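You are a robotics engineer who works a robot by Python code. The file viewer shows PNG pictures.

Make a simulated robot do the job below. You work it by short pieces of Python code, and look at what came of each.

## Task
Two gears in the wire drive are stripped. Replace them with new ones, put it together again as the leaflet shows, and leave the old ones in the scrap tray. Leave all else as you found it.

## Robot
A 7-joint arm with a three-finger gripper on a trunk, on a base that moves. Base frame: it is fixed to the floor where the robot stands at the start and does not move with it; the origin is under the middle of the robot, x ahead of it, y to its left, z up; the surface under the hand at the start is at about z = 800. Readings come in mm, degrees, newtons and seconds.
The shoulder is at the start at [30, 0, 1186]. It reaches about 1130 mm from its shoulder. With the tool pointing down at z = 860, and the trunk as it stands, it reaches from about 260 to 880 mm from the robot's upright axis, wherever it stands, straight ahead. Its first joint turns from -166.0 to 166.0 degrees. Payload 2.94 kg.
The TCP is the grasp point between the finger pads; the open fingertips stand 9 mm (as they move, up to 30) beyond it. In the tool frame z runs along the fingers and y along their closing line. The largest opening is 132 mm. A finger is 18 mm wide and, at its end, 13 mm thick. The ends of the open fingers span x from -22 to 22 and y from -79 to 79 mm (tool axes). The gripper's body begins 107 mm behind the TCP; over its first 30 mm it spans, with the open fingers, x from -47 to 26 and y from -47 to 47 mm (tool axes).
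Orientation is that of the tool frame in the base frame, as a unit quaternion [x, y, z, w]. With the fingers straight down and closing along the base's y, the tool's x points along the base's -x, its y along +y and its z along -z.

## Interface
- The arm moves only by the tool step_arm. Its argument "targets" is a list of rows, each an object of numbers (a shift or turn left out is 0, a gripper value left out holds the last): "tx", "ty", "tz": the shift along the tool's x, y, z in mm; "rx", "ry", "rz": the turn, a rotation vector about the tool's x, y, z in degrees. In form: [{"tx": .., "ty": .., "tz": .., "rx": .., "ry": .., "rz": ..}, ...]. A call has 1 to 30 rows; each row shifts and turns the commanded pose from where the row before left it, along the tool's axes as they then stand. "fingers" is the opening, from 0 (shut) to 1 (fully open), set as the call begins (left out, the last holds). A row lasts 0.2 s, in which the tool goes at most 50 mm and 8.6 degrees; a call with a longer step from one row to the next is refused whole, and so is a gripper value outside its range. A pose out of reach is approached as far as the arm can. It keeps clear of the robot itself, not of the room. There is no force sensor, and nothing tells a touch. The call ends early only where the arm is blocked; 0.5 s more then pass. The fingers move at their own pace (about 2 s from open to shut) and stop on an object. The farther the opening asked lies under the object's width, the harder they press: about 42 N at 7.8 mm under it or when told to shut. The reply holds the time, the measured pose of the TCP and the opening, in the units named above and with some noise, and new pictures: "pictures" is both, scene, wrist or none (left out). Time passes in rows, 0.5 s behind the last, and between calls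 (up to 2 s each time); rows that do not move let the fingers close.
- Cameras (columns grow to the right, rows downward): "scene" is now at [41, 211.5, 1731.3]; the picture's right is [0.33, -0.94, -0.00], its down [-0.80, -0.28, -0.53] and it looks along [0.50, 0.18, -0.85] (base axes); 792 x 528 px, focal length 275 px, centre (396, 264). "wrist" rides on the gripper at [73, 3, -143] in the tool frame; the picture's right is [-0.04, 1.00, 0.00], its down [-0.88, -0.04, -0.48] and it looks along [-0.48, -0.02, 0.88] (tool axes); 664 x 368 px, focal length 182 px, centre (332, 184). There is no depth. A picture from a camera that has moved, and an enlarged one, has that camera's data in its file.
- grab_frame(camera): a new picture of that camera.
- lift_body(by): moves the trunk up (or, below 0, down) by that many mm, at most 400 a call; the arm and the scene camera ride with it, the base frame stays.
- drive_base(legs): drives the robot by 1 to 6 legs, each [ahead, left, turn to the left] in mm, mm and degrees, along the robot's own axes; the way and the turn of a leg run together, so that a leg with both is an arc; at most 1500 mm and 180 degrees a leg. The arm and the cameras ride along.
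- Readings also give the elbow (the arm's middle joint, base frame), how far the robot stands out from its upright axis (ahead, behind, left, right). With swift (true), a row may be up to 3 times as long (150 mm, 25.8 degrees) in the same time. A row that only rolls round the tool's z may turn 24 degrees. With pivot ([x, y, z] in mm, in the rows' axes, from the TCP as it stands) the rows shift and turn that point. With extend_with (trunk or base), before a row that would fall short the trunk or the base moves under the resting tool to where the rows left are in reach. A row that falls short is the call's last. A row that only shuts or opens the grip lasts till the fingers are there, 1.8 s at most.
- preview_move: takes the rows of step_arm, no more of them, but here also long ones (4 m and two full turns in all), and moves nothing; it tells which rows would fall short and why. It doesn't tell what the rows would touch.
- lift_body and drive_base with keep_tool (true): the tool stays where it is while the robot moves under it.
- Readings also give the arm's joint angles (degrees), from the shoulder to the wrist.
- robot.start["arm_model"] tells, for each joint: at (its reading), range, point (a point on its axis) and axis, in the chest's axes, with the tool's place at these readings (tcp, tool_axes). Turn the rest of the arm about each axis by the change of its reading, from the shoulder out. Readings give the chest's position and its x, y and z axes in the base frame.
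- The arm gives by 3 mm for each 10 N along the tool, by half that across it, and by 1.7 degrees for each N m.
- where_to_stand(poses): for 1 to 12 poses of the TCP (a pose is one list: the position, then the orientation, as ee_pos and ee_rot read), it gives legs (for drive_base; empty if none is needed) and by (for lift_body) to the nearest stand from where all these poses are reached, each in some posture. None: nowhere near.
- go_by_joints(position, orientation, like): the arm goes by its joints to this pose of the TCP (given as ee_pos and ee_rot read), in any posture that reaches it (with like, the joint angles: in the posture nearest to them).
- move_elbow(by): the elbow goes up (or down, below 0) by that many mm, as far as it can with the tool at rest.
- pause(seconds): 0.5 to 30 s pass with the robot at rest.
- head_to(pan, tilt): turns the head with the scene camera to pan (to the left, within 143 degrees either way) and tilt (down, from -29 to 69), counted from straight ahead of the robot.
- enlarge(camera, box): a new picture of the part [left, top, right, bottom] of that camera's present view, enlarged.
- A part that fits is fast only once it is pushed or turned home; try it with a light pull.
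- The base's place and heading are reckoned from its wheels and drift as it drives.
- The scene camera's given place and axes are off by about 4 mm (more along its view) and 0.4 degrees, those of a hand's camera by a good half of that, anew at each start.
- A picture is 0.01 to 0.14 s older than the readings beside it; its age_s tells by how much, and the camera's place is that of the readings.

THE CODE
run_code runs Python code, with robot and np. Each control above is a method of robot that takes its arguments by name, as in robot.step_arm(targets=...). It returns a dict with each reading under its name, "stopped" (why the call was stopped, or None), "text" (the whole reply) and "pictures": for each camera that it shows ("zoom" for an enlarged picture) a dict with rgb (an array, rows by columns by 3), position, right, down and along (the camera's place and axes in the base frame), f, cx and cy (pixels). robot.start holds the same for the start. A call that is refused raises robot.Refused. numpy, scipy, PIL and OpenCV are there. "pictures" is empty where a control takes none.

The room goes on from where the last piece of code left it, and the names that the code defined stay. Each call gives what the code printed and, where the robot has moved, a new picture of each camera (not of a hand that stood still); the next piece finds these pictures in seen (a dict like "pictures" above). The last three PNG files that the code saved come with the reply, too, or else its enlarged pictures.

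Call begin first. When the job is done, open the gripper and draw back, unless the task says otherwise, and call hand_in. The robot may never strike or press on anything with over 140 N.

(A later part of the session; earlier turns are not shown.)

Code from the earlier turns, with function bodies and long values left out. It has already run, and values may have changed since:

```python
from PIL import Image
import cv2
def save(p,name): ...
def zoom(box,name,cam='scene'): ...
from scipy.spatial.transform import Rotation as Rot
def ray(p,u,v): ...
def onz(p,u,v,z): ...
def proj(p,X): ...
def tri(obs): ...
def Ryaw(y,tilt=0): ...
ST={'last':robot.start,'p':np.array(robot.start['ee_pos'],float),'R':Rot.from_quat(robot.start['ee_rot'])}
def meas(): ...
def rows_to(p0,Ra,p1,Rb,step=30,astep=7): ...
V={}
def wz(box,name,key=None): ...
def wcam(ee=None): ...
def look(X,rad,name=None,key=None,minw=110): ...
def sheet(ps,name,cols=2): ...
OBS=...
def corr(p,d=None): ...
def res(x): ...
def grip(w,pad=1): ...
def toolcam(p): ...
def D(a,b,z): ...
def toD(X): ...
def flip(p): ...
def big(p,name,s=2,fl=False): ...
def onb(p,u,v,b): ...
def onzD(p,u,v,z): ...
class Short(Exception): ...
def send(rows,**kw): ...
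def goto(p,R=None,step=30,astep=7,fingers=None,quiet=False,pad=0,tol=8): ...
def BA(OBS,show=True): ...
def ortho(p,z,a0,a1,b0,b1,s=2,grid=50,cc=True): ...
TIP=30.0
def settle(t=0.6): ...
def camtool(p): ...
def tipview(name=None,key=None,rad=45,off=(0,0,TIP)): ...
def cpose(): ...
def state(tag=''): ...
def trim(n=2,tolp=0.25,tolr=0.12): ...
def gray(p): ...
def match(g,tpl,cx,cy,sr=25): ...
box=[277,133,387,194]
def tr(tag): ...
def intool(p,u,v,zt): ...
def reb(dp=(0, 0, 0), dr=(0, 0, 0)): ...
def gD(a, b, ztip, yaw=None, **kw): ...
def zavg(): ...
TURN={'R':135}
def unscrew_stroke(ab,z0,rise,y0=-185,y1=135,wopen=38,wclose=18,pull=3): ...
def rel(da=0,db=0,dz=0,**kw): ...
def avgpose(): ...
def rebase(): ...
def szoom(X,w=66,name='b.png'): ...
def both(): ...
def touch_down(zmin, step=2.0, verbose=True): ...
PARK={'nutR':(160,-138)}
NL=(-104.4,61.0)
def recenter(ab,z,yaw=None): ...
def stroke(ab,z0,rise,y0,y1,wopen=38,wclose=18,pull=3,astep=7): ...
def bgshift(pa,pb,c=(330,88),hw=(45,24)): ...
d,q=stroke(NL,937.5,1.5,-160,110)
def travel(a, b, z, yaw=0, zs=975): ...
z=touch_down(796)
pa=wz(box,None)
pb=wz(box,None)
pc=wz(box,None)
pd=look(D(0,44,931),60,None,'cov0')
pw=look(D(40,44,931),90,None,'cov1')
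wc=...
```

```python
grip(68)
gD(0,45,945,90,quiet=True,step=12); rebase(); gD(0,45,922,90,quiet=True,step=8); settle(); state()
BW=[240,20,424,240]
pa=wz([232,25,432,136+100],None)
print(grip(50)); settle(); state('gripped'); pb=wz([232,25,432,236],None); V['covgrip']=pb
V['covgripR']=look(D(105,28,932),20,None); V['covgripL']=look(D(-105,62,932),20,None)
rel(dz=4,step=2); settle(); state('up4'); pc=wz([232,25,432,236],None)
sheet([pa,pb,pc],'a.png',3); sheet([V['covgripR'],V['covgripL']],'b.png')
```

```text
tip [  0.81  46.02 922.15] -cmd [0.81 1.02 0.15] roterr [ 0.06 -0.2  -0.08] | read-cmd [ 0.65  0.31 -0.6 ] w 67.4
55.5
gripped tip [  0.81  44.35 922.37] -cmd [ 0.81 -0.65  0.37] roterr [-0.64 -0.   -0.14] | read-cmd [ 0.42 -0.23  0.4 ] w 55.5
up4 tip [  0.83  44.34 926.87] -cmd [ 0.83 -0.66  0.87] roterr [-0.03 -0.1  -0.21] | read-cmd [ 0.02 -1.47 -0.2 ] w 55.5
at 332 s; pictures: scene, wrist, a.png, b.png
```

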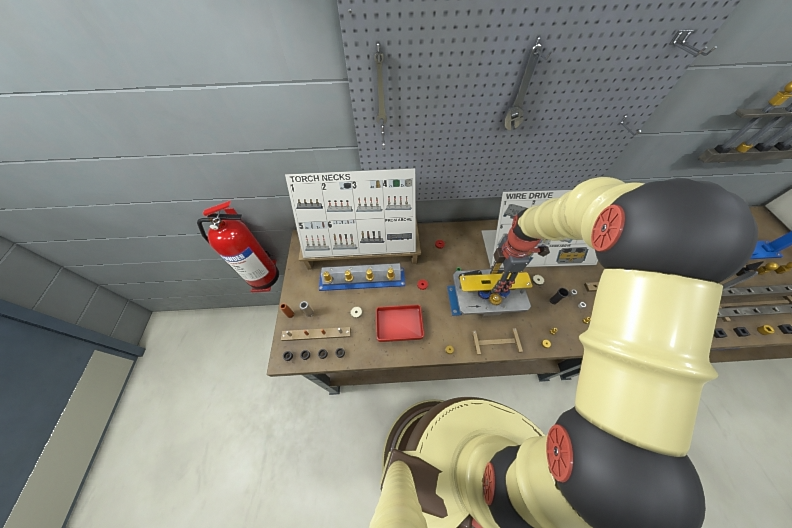

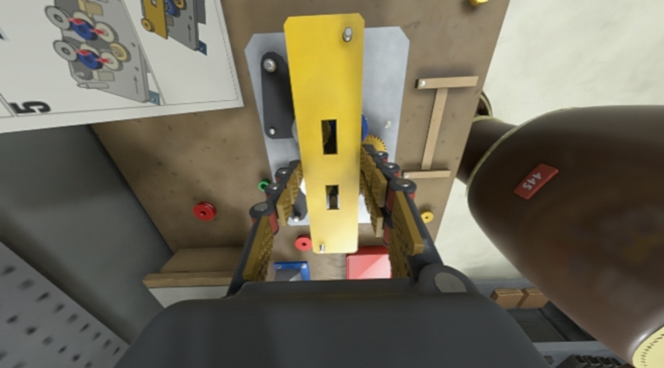

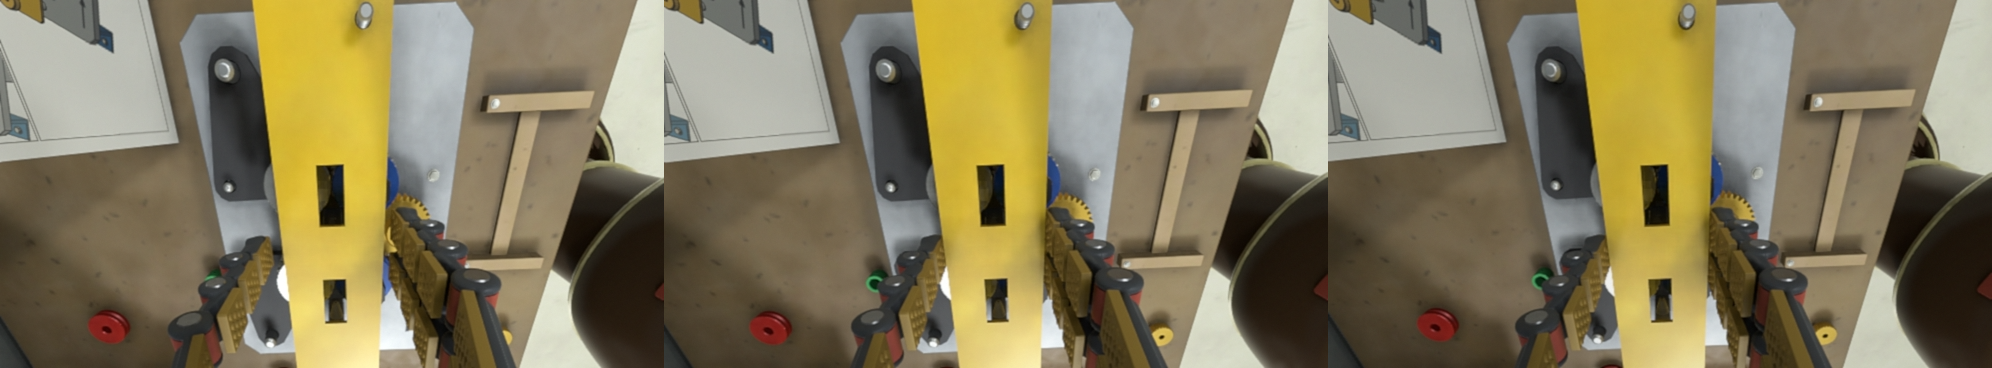

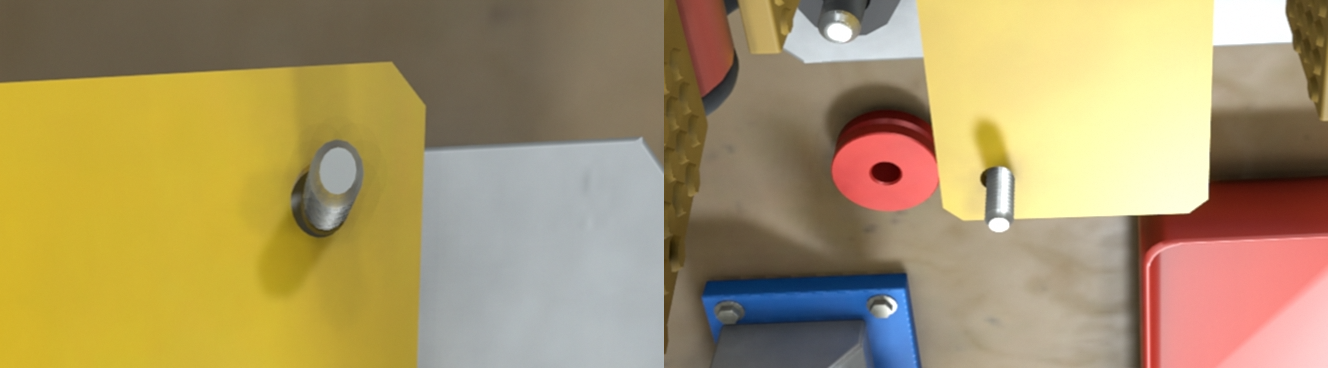

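```python
bR=[305,8,415,69]; bL=[267,215,377,276]
ps=[]
for dz in [4,4,4,4,4]:
    rel(dz=dz,step=2); settle(0.5); t=state()
    a_=wz(bR,None); b_=wz(bL,None); ps+=[a_,b_]; V['covR%d'%len(ps)]=a_; V['covL%d'%len(ps)]=b_
sheet(ps[2:],'a.png')
```

```text
tip [ -0.8   45.76 929.73] -cmd [-0.8   0.76 -0.27] roterr [-0.14 -0.21 -0.16] | read-cmd [-0.14 -1.44  0.4 ] w 55.5
 tip [ -0.44  43.95 933.56] -cmd [-0.44 -1.05 -0.44] roterr [-0.29 -0.26 -0.11] | read-cmd [-0.43 -0.64 -1.  ] w 55.5
 tip [  0.65  44.71 937.22] -cmd [ 0.65 -0.29 -0.78] roterr [-0.18 -0.05 -0.32] | read-cmd [-0.71  0.15 -0.2 ] w 55.5
 tip [  0.7   45.64 941.16] -cmd [ 0.7   0.64 -0.84] roterr [-0.18 -0.1  -0.26] | read-cmd [-0.09 -0.44 -1.3 ] w 55.5
 tip [  1.07  44.76 944.86] -cmd [ 1.07 -0.24 -1.14] roterr [-0.13 -0.11 -0.17] | read-cmd [-0.58  0.2   0.  ] w 55.5
at 338 s; pictures: scene, wrist, a.png
```

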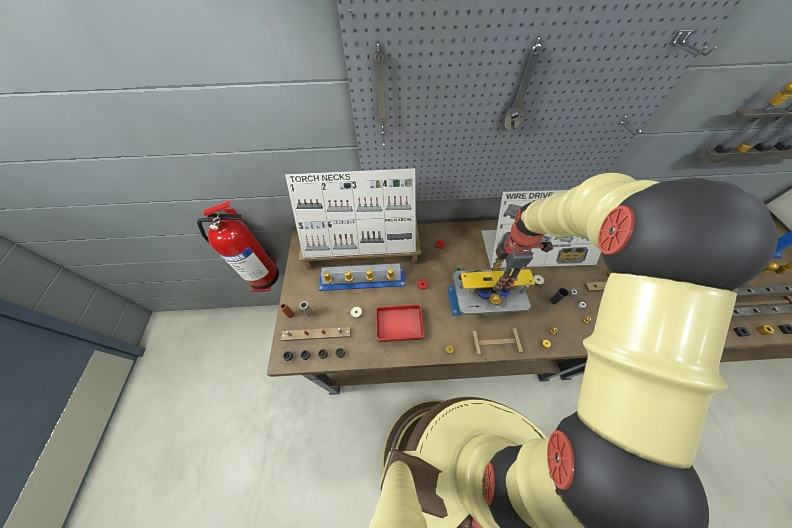

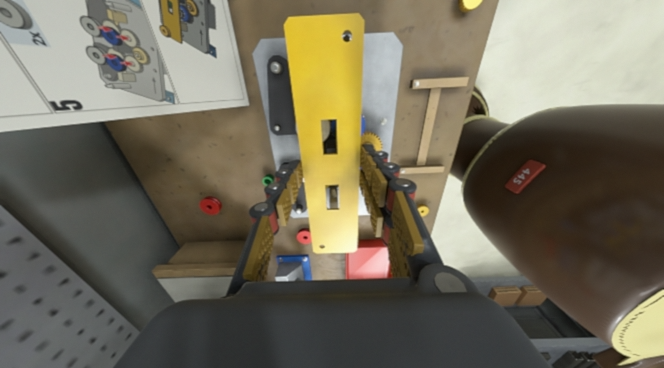

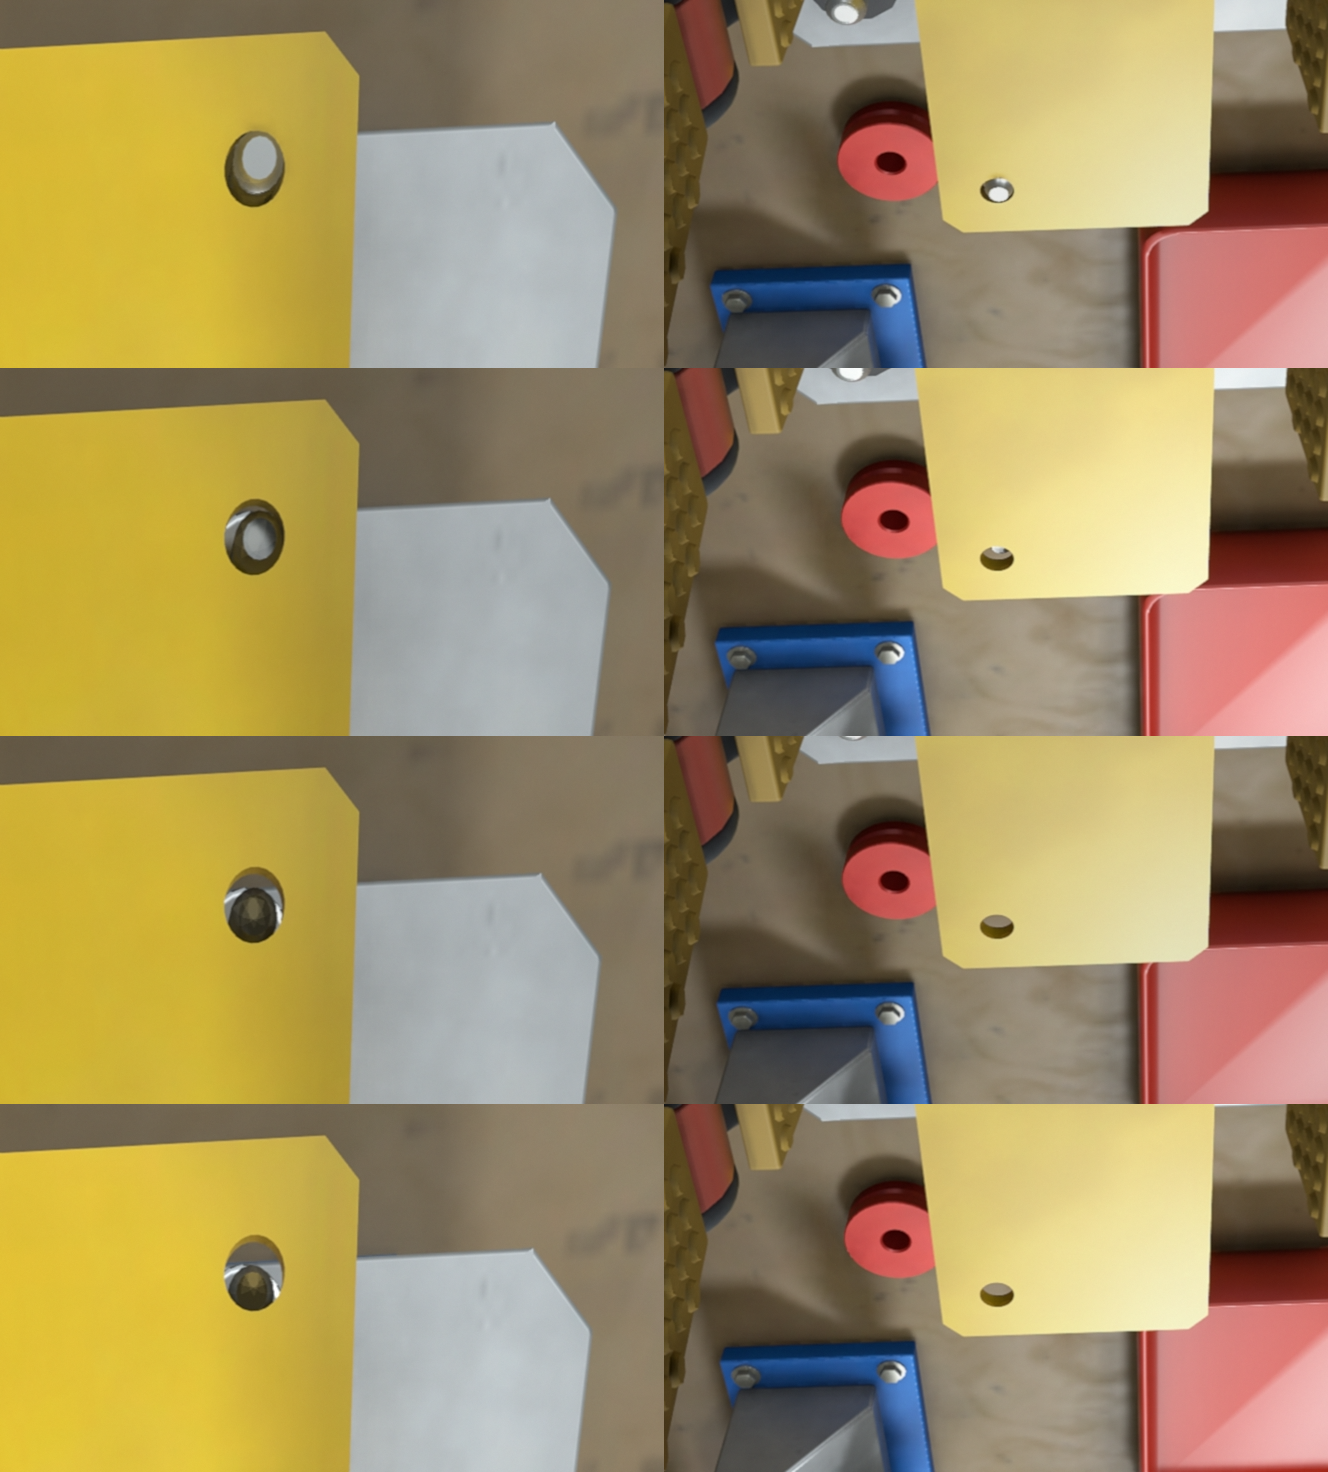

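```python
travel(0,-120,818,90); state()
pa=wz([182,0,482,290],None)
z=touch_down(802); print(z); assert z is not None
PARK['cover']=(0,-120,z)
rel(dz=2.5); grip(66); settle(); state(); pb=wz([182,0,482,290],None); V['covpark']=pb
rel(dz=25,step=10)
travel(0,40,990,0); grip(100); settle()
p=look(D(0,45,905),60,None,'o0'); big(p,'b.png'); sheet([pa,pb],'a.png')
```

```text
tip [   0.44 -120.92  818.45] -cmd [ 0.44 -0.92  0.45] roterr [ 0.36  0.02 -0.16] | read-cmd [-0.05 -1.41 -0.8 ] w 55.5
cmd 816.0 cam 815.3 read 815.7  d 3.18 1.57
cmd 814.0 cam 814.6 read 813.5  d 0.76 2.26
cmd 812.0 cam 810.7 read 811.5  d 4.11 2.46
cmd 810.0 cam 810.3 read 811.4  d 1.39 0.64
cmd 808.0 cam 809.8 read 811.1  d 1.06 0.64
cmd 806.0 cam 809.7 read 811.0  d 0.16 0.17
810.3536831704557
 tip [   0.51 -120.33  808.14] -cmd [ 0.51 -0.33 -0.36] roterr [ 0.06  0.03 -0.16] | read-cmd [ 0.53 -1.44  1.2 ] w 66.2
at 358 s; pictures: scene, wrist, b.png, a.png
```

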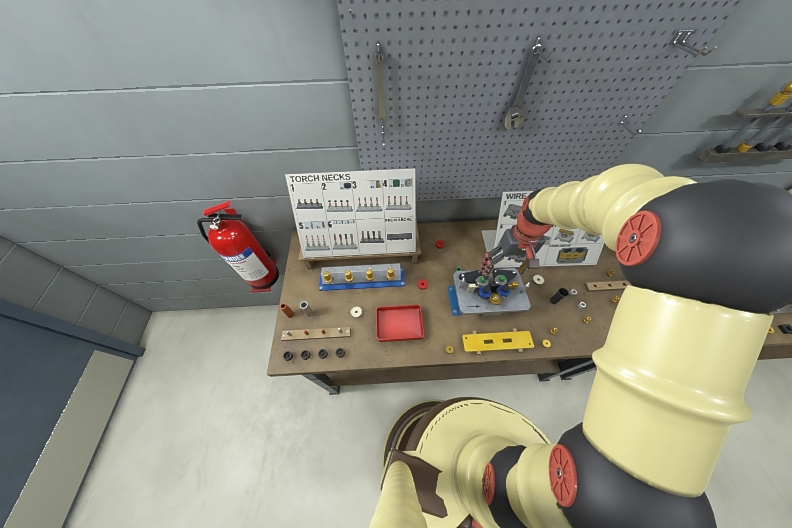

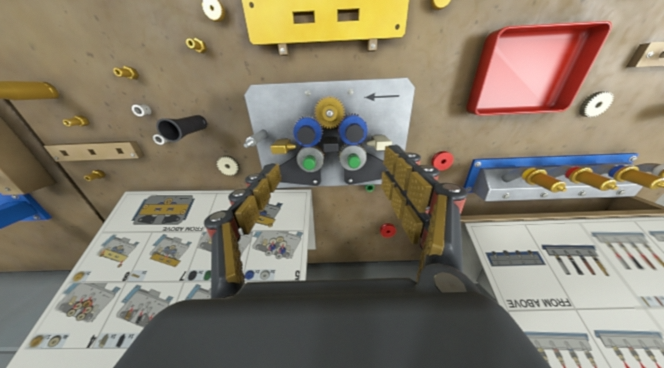

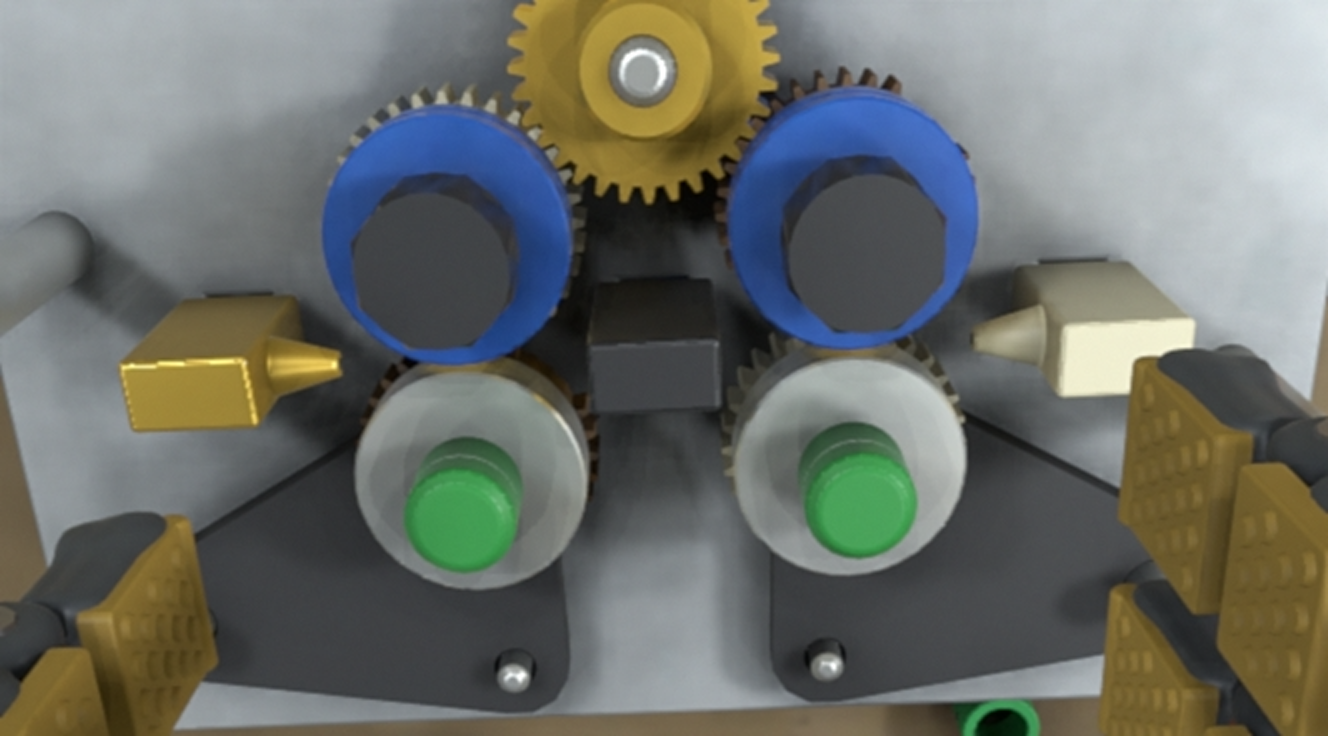

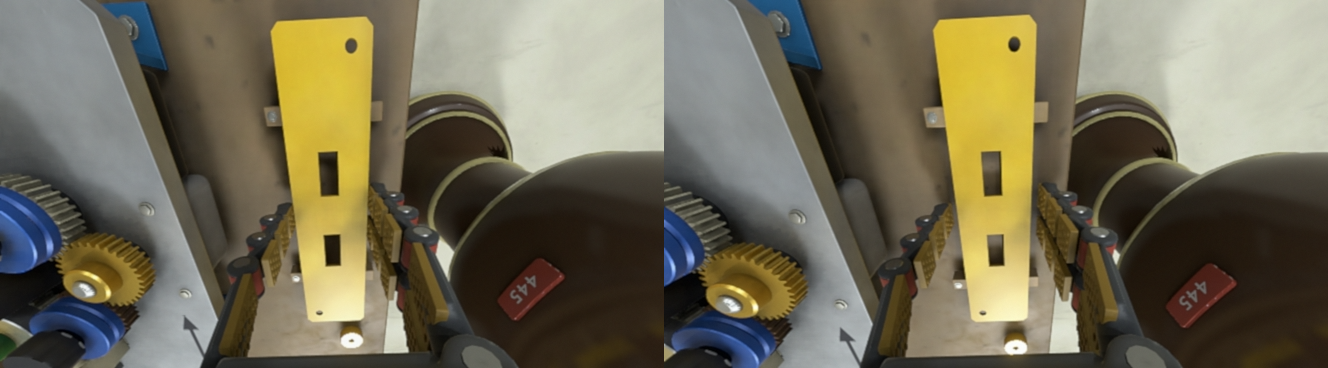

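```python
grip(132)
ps=[V['o0']]
for k,(a,b,z,yaw) in enumerate([(0,110,950,0),(30,45,945,90),(0,70,945,150),(-30,45,945,-90),(0,75,945,-175),(0,-20,945,0)]):
    gD(a,b,z,yaw,astep=8,quiet=True); settle()
    ps.append(look(D(0,45,900),52,None,f'o{k+1}'))
big(ps[1],'a.png'); sheet(ps[2:6],'b.png'); big(ps[6],'c.png')
```

```text
at 384 s; pictures: scene, wrist, a.png, b.png, c.png
```

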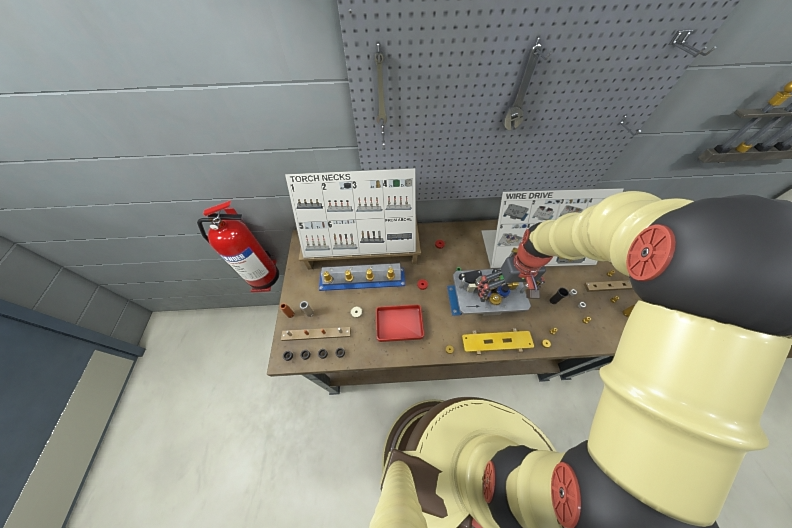

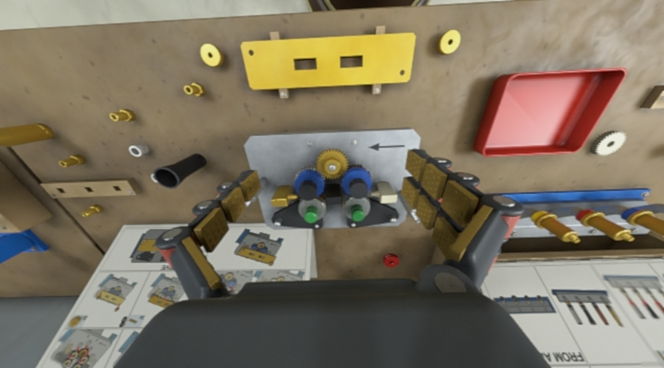

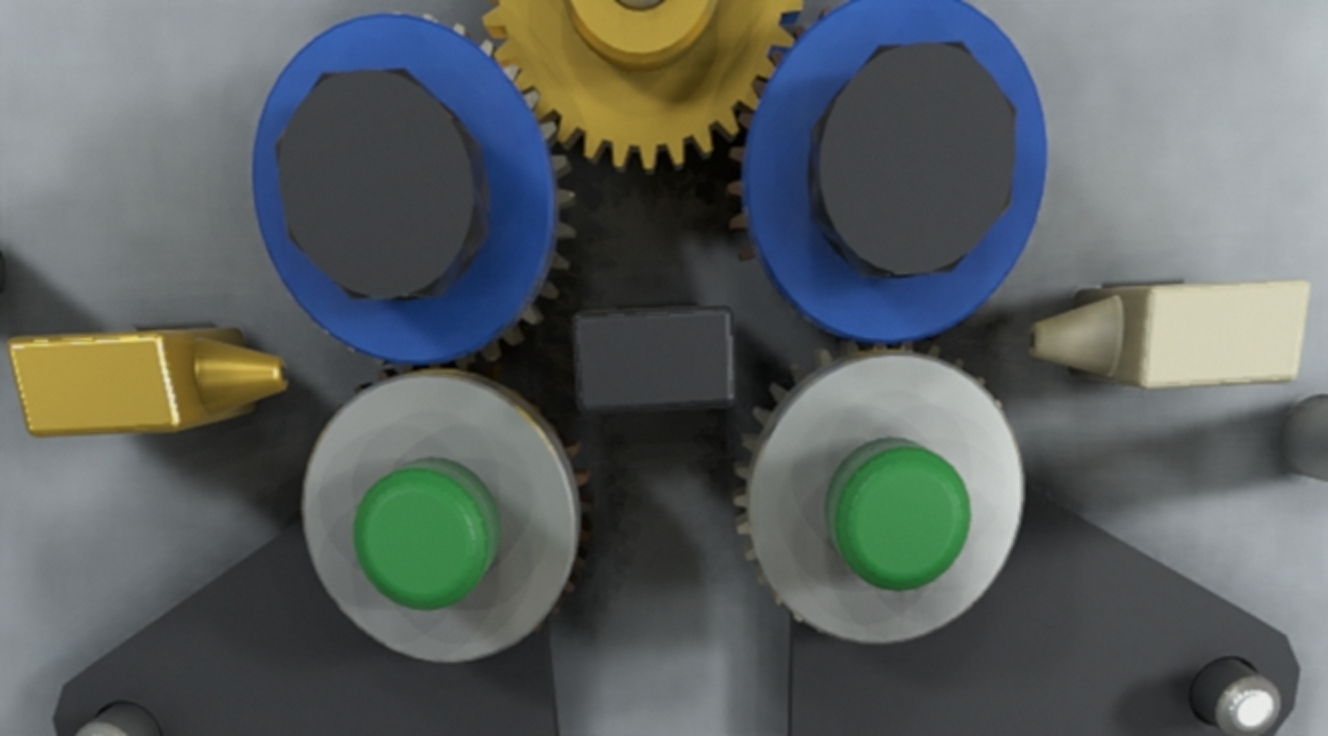

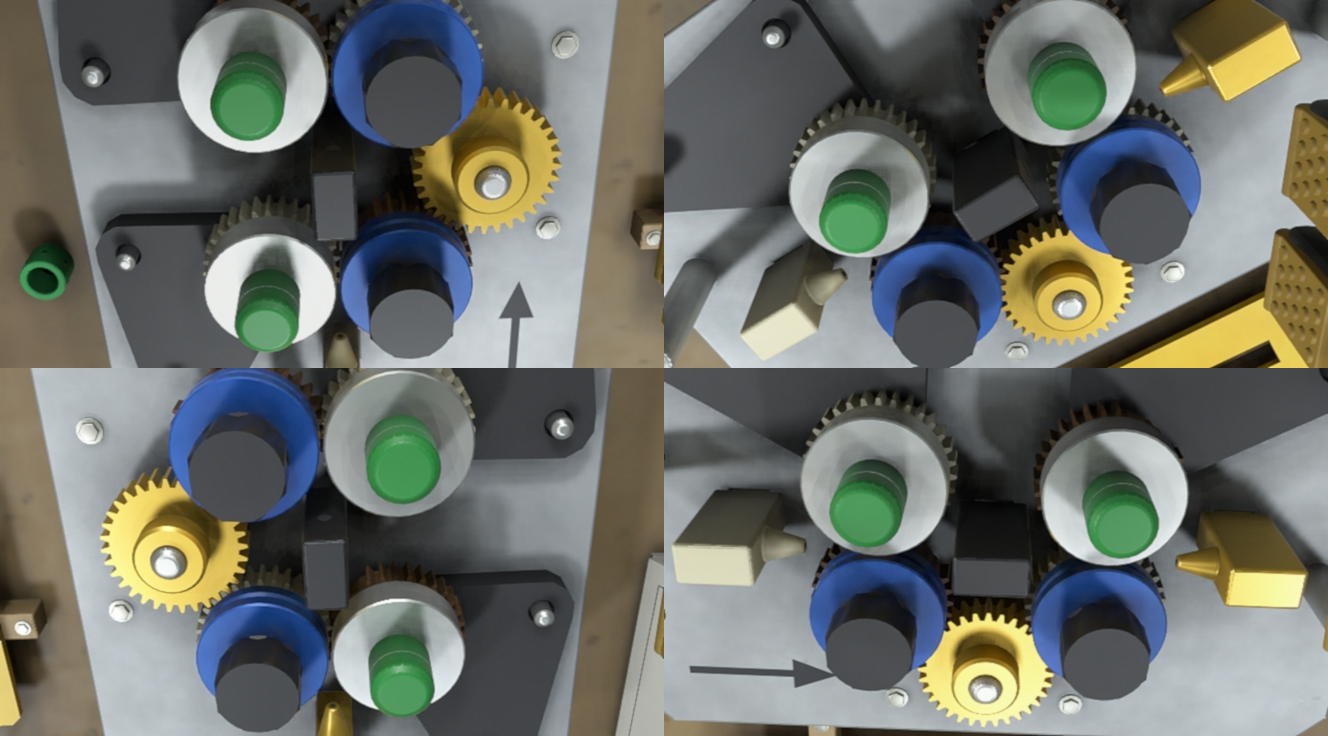

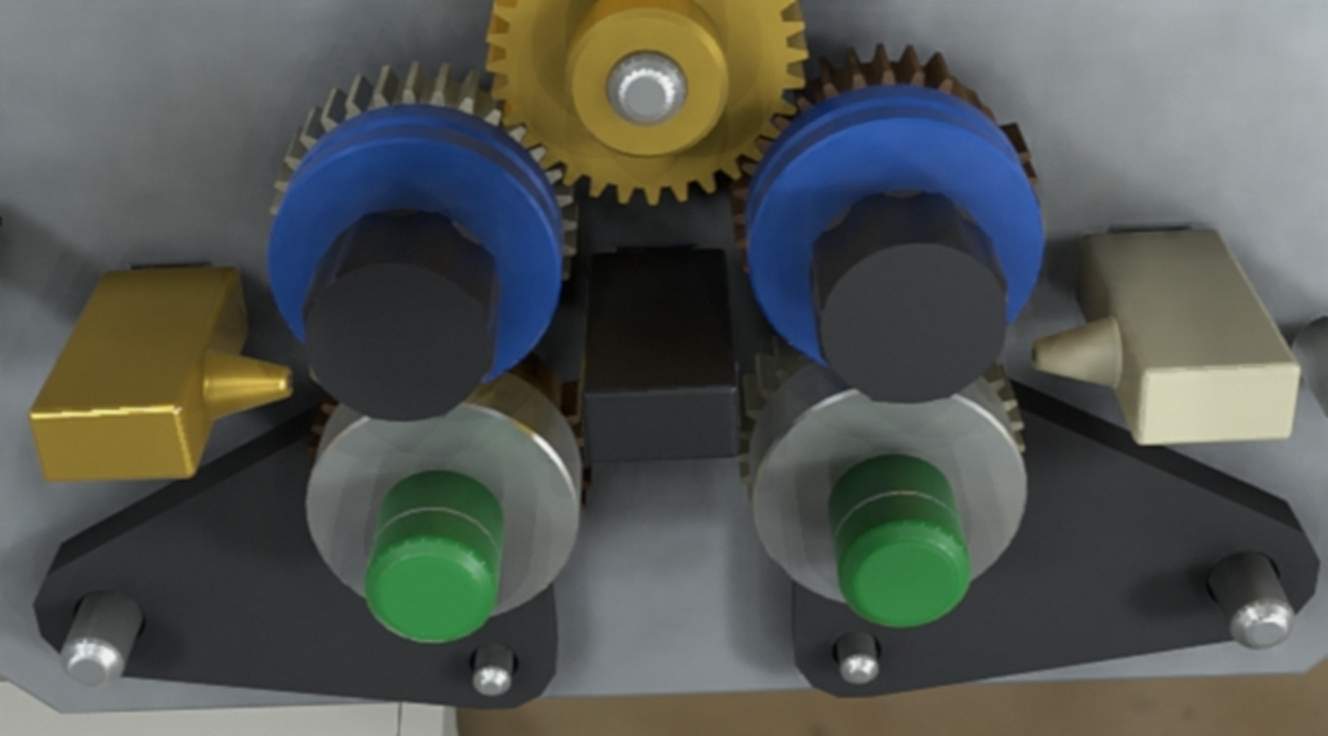

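```python
def h2(d): return {k:(v[0]/2-0.25,v[1]/2-0.25) for k,v in d.items()}
OBS['o0']=h2(dict(bR=(433,270),bL=(867,253),gR=(462,519),gL=(860,504),pin=(642,72),Ri=(514,677),Li=(826,665),c1=(589,346),c2=(719,340),c3=(721,406),c4=(594,411),y1=(122,363),y2=(247,358),y3=(256,428),y4=(131,431),e1=(1060,322),e2=(1194,319),e4=(1060,395),yn=(340,363),en=(973,339)))
OBS['o1']=h2(dict(bR=(376,184),bL=(917,158),gR=(422,537),gL=(902,517),c1=(574,315),c2=(731,309),c3=(734,404),c4=(579,409),y1=(10,339),y2=(161,333),y3=(178,429),y4=(30,435),e1=(1152,286),e2=(1308,281),e3=(1299,380),e4=(1145,386),yn=(284,373),en=(1033,339),Lo=(1253,708)))
OBS['o2']=dict(bR=(413,102),bL=(411,324),gR=(247,107),gL=(267,323),pin=(493,182),Ri=(92,76),Li=(126,261),sA=(565,44),sB=(548,228),atip=(519,281))
OBS['o3']=dict(bR=(480,223),bL=(272,334),gR=(405,93),gL=(190,222),pin=(405,306),Li=(109,34),sA=(508,272),sB=(352,351))
OBS['o4']=dict(bL=(237,106),bR=(257,327),gL=(403,100),gR=(402,320),pin=(168,196),sB=(89,62),sA=(121,243),Li=(562,58),Ri=(543,248))
OBS['o5']=dict(bL=(205,286),bR=(442,297),gL=(201,146),gR=(458,158),pin=(321,323),sB=(233,330),sA=(406,336),atip=(172,307),atail=(26,301))
OBS['o6']=h2(dict(bR=(399,341),bL=(912,322),gR=(431,596),gL=(904,581),pin=(645,97),Ri=(492,681),Li=(859,668),Ro=(92,668),Lo=(1265,629),c1=(584,391),c2=(737,386),c3=(737,455),c4=(590,461),y1=(32,414),y2=(181,407),y3=(194,476),y4=(45,479),e1=(1143,371),e2=(1297,364),e3=(1290,436),e4=(1138,443),yn=(289,380),en=(1035,353)))
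DEL,P=BA(OBS)
```

```text
[ 0.71 -0.21  0.45 -0.04  0.09  0.06] 0.7768426749854915
c0 [-0.1  -0.    0.06  0.03  0.02 -0.11]
c1 [ 1.05 -0.02  0.04 -0.02 -0.06 -0.02]
c2 [-0.35  0.27  0.82 -0.02 -0.01 -0.01]
c3 [-0.51  0.34  0.51  0.03  0.02  0.02]
c4 [-0.04  0.06  0.46 -0.02 -0.03  0.05]
c5 [ 0.55 -0.05 -0.43  0.02 -0.04  0.  ]
v1 [ 0.18 -0.   -0.88  0.    0.01 -0.07]
s1w [-0.18  0.22 -0.44  0.02 -0.    0.02]
t0 [ 0.36 -0.56  0.56 -0.07  0.03  0.03]
t1 [ 0.19  0.11  0.18 -0.02  0.02 -0.02]
t2 [-0.46 -0.45 -0.48  0.05  0.   -0.05]
o0 [-0.31 -0.27  0.05  0.03  0.03  0.  ]
o1 [ 0.63  0.12 -0.05 -0.03 -0.07 -0.03]
o2 [-0.77  0.22  0.9  -0.05 -0.05  0.11]
o3 [-0.06 -0.08 -0.86  0.02  0.06  0.02]
o4 [-0.11 -0.82 -0.38  0.02  0.02 -0.01]
o5 [ 0.49  0.39 -0.08 -0.03 -0.02  0.  ]
o6 [-0.39  0.39  0.02  0.04  0.07  0.06]
Li [-29.74 110.6  887.4 ]
Lo [-91.91  98.46 895.59]
Ri [ 30.26 110.47 887.49]
Ro [ 92.36  98.17 894.27]
atail [-99.79 -15.26 875.35]
atip [-50.73 -15.44 875.66]
bL [-32.14  24.31 923.61]
bR [ 31.84  23.98 923.65]
c1 [ 10.1   39.   912.96]
c2 [-10.3   39.16 912.88]
c3 [-10.26  50.27 912.63]
c4 [ 10.08  49.96 913.17]
e1 [-63.95  38.8  913.65]
e2 [-84.45  39.22 912.85]
e3 [-84.96  50.66 912.84]
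e4 [-64.44  50.46 913.4 ]
en [-52.83  44.8  898.46]
gL [-31.79  64.29 922.31]
gR [ 31.89  64.09 922.4 ]
nutL [-103.88   60.94  944.55]
nutR [104.07  28.01 944.54]
pin [ -0.03   0.33 904.43]
rkL [-70.29 -83.02 815.5 ]
rkR [ 69.7  -83.86 814.63]
sA [ 29.78 -23.93 875.97]
sB [-30.36 -23.61 876.01]
y1 [ 83.79  38.49 913.78]
y2 [ 64.04  38.66 913.31]
y3 [ 64.38  50.15 912.9 ]
y4 [ 84.89  50.05 912.25]
yn [ 52.8   44.45 898.06]
at 384 s; pictures: none, as the robot has not moved
```

```python
im=ortho(V['o1'],907,-90,90,0,95,7,10)
for c in [(-32,24.2),(-32,64.2),(32,24.1),(32,64.1)]:
    cv2.circle(im,(int((c[0]+90)*7*16),int((95-c[1])*7*16)),20*7*16,(255,0,0),1,cv2.LINE_AA,4)
Image.fromarray(im).save('a.png')
gD(0,-60,1100,0,quiet=True)
J0=ST['last']['joint angles']; print(J0)
sc=robot.grab_frame(camera='scene')['pictures']['scene']; cp=np.array(sc['position']); 
T=np.array([400,cp[1]-10,1400.]); vd=T+[0,10,0]-cp; vd/=np.linalg.norm(vd)
zt=np.array([0,1.,0]); xt=vd.copy(); yt=np.cross(zt,xt)
RA=Rot.from_matrix(np.array([xt,yt,zt]).T)
print(robot.preview_move(targets=rows_to(ST['p'],ST['R'],T,RA,400,90))['text'])
print(robot.where_to_stand(poses=[list(T)+list(RA.as_quat()),list(T)+list((RA*Rot.from_euler('z',90,degrees=True)).as_quat())])['text'])
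```

```text
[-1.8, -9.0, 27.4, 108.0, -0.2, 53.5, -21.0]
every row is in reach
legs: []
by: 0.0
at 385 s; pictures: scene, wrist, a.png
```

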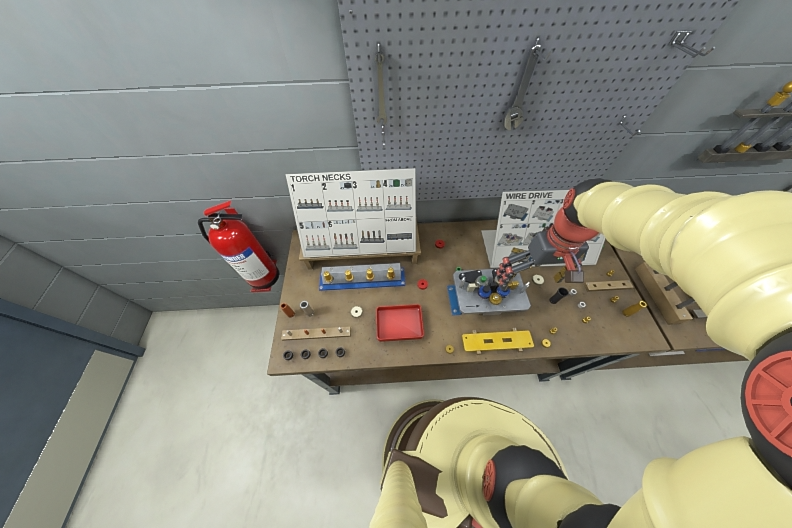

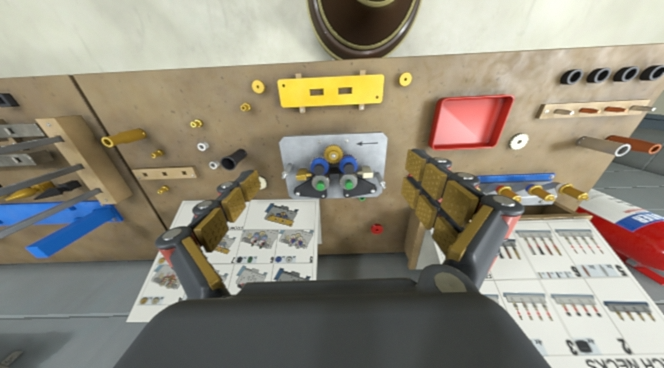

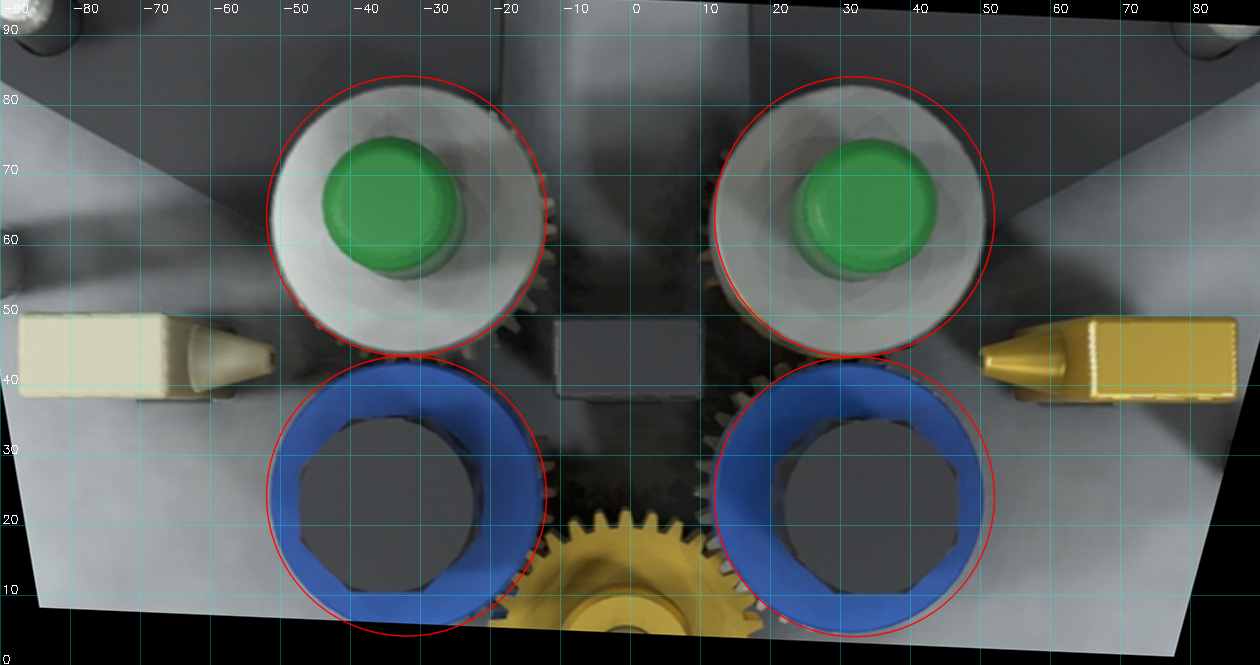

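```python
Pback,Rback=ST['p'].copy(),ST['R']
grip(46)
goto(ST['p']+[0,0,150],quiet=True)
goto(T,RA,astep=8); settle()
def tool_ortho(p,plane,e,R,s=8,val=0):
    if plane=='x':
        yy,zz=np.meshgrid(np.arange(-70,70,1/s),np.arange(-70,45,1/s)); X=np.stack([np.full(yy.size,val),yy.ravel(),zz.ravel()],1)
    else:
        yy,zz=np.meshgrid(np.arange(-70,70,1/s),np.arange(-70,45,1/s)); X=np.stack([yy.ravel(),np.full(yy.size,val),zz.ravel()],1)
    uv=proj(p,e+R.apply(X)).astype('float32').reshape(*yy.shape,2)
    im=cv2.remap(np.asarray(p['rgb']).astype('uint8'),uv[...,0],uv[...,1],cv2.INTER_CUBIC); ov=im.copy()
    for a in range(-70,70,10):
        cv2.line(ov,((a+70)*s,0),((a+70)*s,im.shape[0]),(0,255,255),1)
        for i_ in (im,ov): cv2.putText(i_,str(a),((a+70)*s+2,12),0,0.4,(255,255,255),1)
    for b in range(-70,45,10):
        cv2.line(ov,(0,(b+70)*s),(im.shape[1],(b+70)*s),(0,255,255),1)
        for i_ in (im,ov): cv2.putText(i_,str(b),(2,(b+70)*s-2),0,0.4,(255,255,255),1)
    return cv2.addWeighted(im,0.7,ov,0.3,0)
e,R=avgpose(); qA=szoom(e+R.apply([0,0,-5]),66,None); Image.fromarray(tool_ortho(qA,'x',e,R)).save('a.png'); print(R.inv().apply(qA['position']-e))
print(ST['last']['text'])
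```

```text
atD [-201.8  -41.7 1401.8] errD [-1.5  2.2  1.8] rot err [ 0.1  0.2 -0.1] w 45.2
[-493.8    5.8    9.8]
clock: 393.1
ee_pos: [401.4, 205.8, 1402.2]
ee_rot: [-0.655, 0.263, 0.262, 0.658]
width: 45.2
joint angles: [9.9, -25.2, 41.6, 107.7, 84.7, 98.2, -170.9]
elbow: [37.2, -0.4, 1598.8]
trunk travel left (down, up): [-258.0, 282.0]
robot x, y, heading: [1.5, -0.5, 0.1]
stands out: [475.0, 270.0, 299.0, 270.0]
chest position: [2.3, 0.9, 1193.7]
chest axes: [[1.0, 0.0, -0.0023], [0.0, 1.0, -0.0011], [0.0023, 0.0011, 1.0]]
head pan, tilt: [19.3, 57.9]
at 393 s; pictures: scene, wrist, a.png
```

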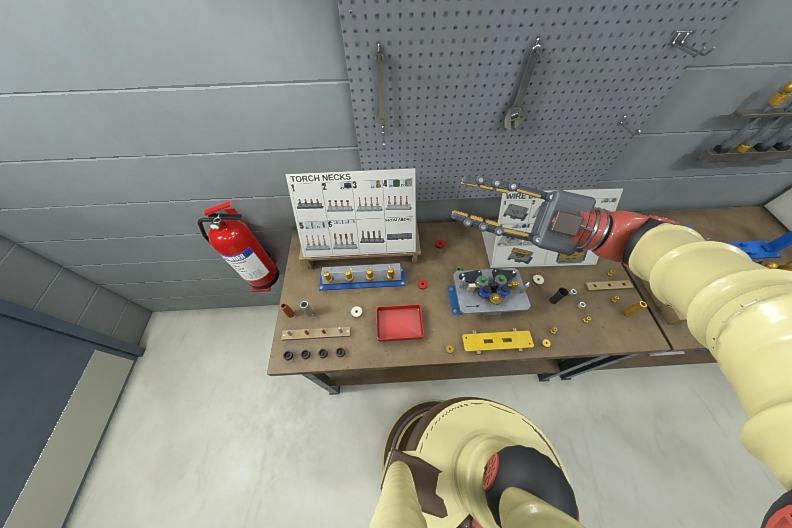

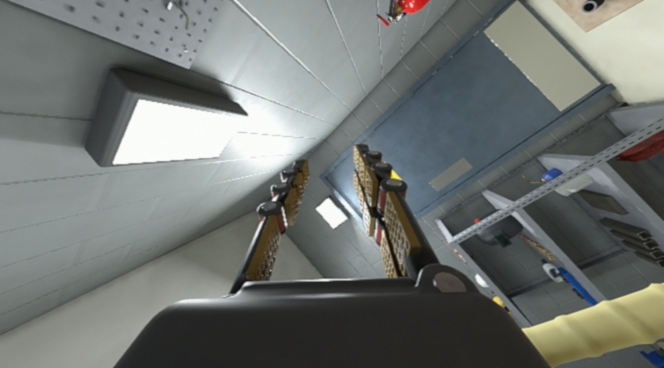

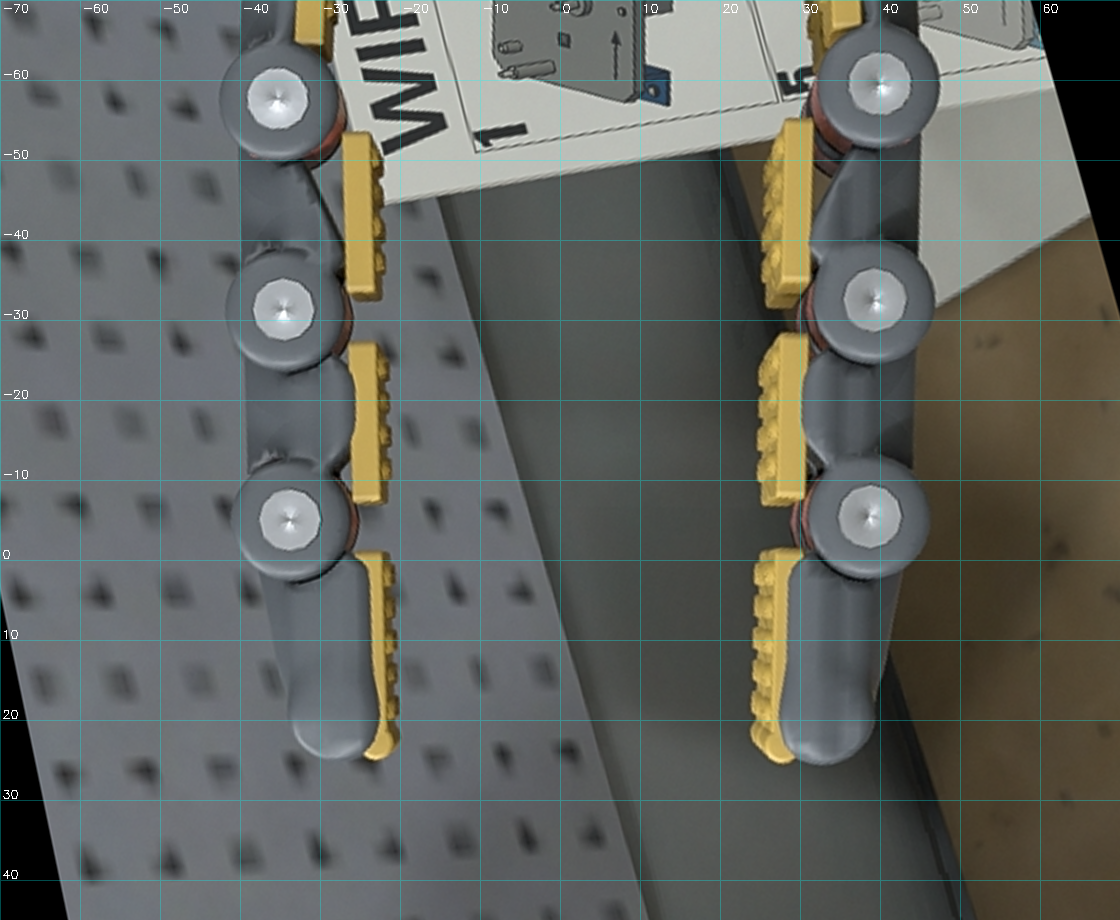

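```python
ims=[]
for ang in (90,270):
    if ang==270: goto(T,RA*Rot.from_euler('z',180,degrees=True),astep=8,quiet=True)
    goto(T,RA*Rot.from_euler('z',ang,degrees=True),astep=8); settle()
    e,R=avgpose(); qB=szoom(e+R.apply([0,0,-5]),66,None); cy=R.inv().apply(qB['position']-e); print(cy)
    ims.append(tool_ortho(qB,'y',e,R,val=np.sign(cy[1])*30)[:,240:880])
sheet(ims,'a.png')
goto(T,RA*Rot.from_euler('z',150,degrees=True),astep=8,quiet=True); goto(T,RA*Rot.from_euler('z',30,degrees=True),astep=8,quiet=True)
print(ST['last']['joint angles'])
r=robot.go_by_joints(position=list(Pback+[0,0,150]),orientation=list(Rback.as_quat()),like=J0); ST['last']=r; print(r['text']); rebase(); ST['yaw']=0
```

```text
atD [-199.5  -41.4 1399.2] errD [ 0.8  2.5 -0.8] rot err [ 0.2  0.6 -0.3] w 45.2
[  4.7 496.3   8.1]
atD [-201.   -42.6 1401.8] errD [-0.7  1.3  1.8] rot err [ 0.2  0.1 -0. ] w 45.2
[  -2.2 -493.6   10.9]
[10.0, -23.7, 39.9, 109.2, 84.3, 98.2, -142.6]
clock: 413.1
ee_pos: [463.6, 13.9, 1280.8]
ee_rot: [-0.199, 0.98, 0.001, 0.0]
width: 45.2
joint angles: [-1.6, -14.9, 25.3, 97.4, 0.2, 72.0, -21.5]
elbow: [54.3, -0.1, 1635.5]
trunk travel left (down, up): [-264.0, 276.0]
robot x, y, heading: [1.5, -0.5, 0.1]
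stands out: [513.0, 270.0, 299.0, 270.0]
chest position: [2.2, 1.1, 1209.3]
chest axes: [[1.0, 0.0, -0.0027], [0.0, 1.0, -0.001], [0.0027, 0.001, 1.0]]
head pan, tilt: [19.3, 57.9]
at 413 s; pictures: scene, wrist, a.png
```

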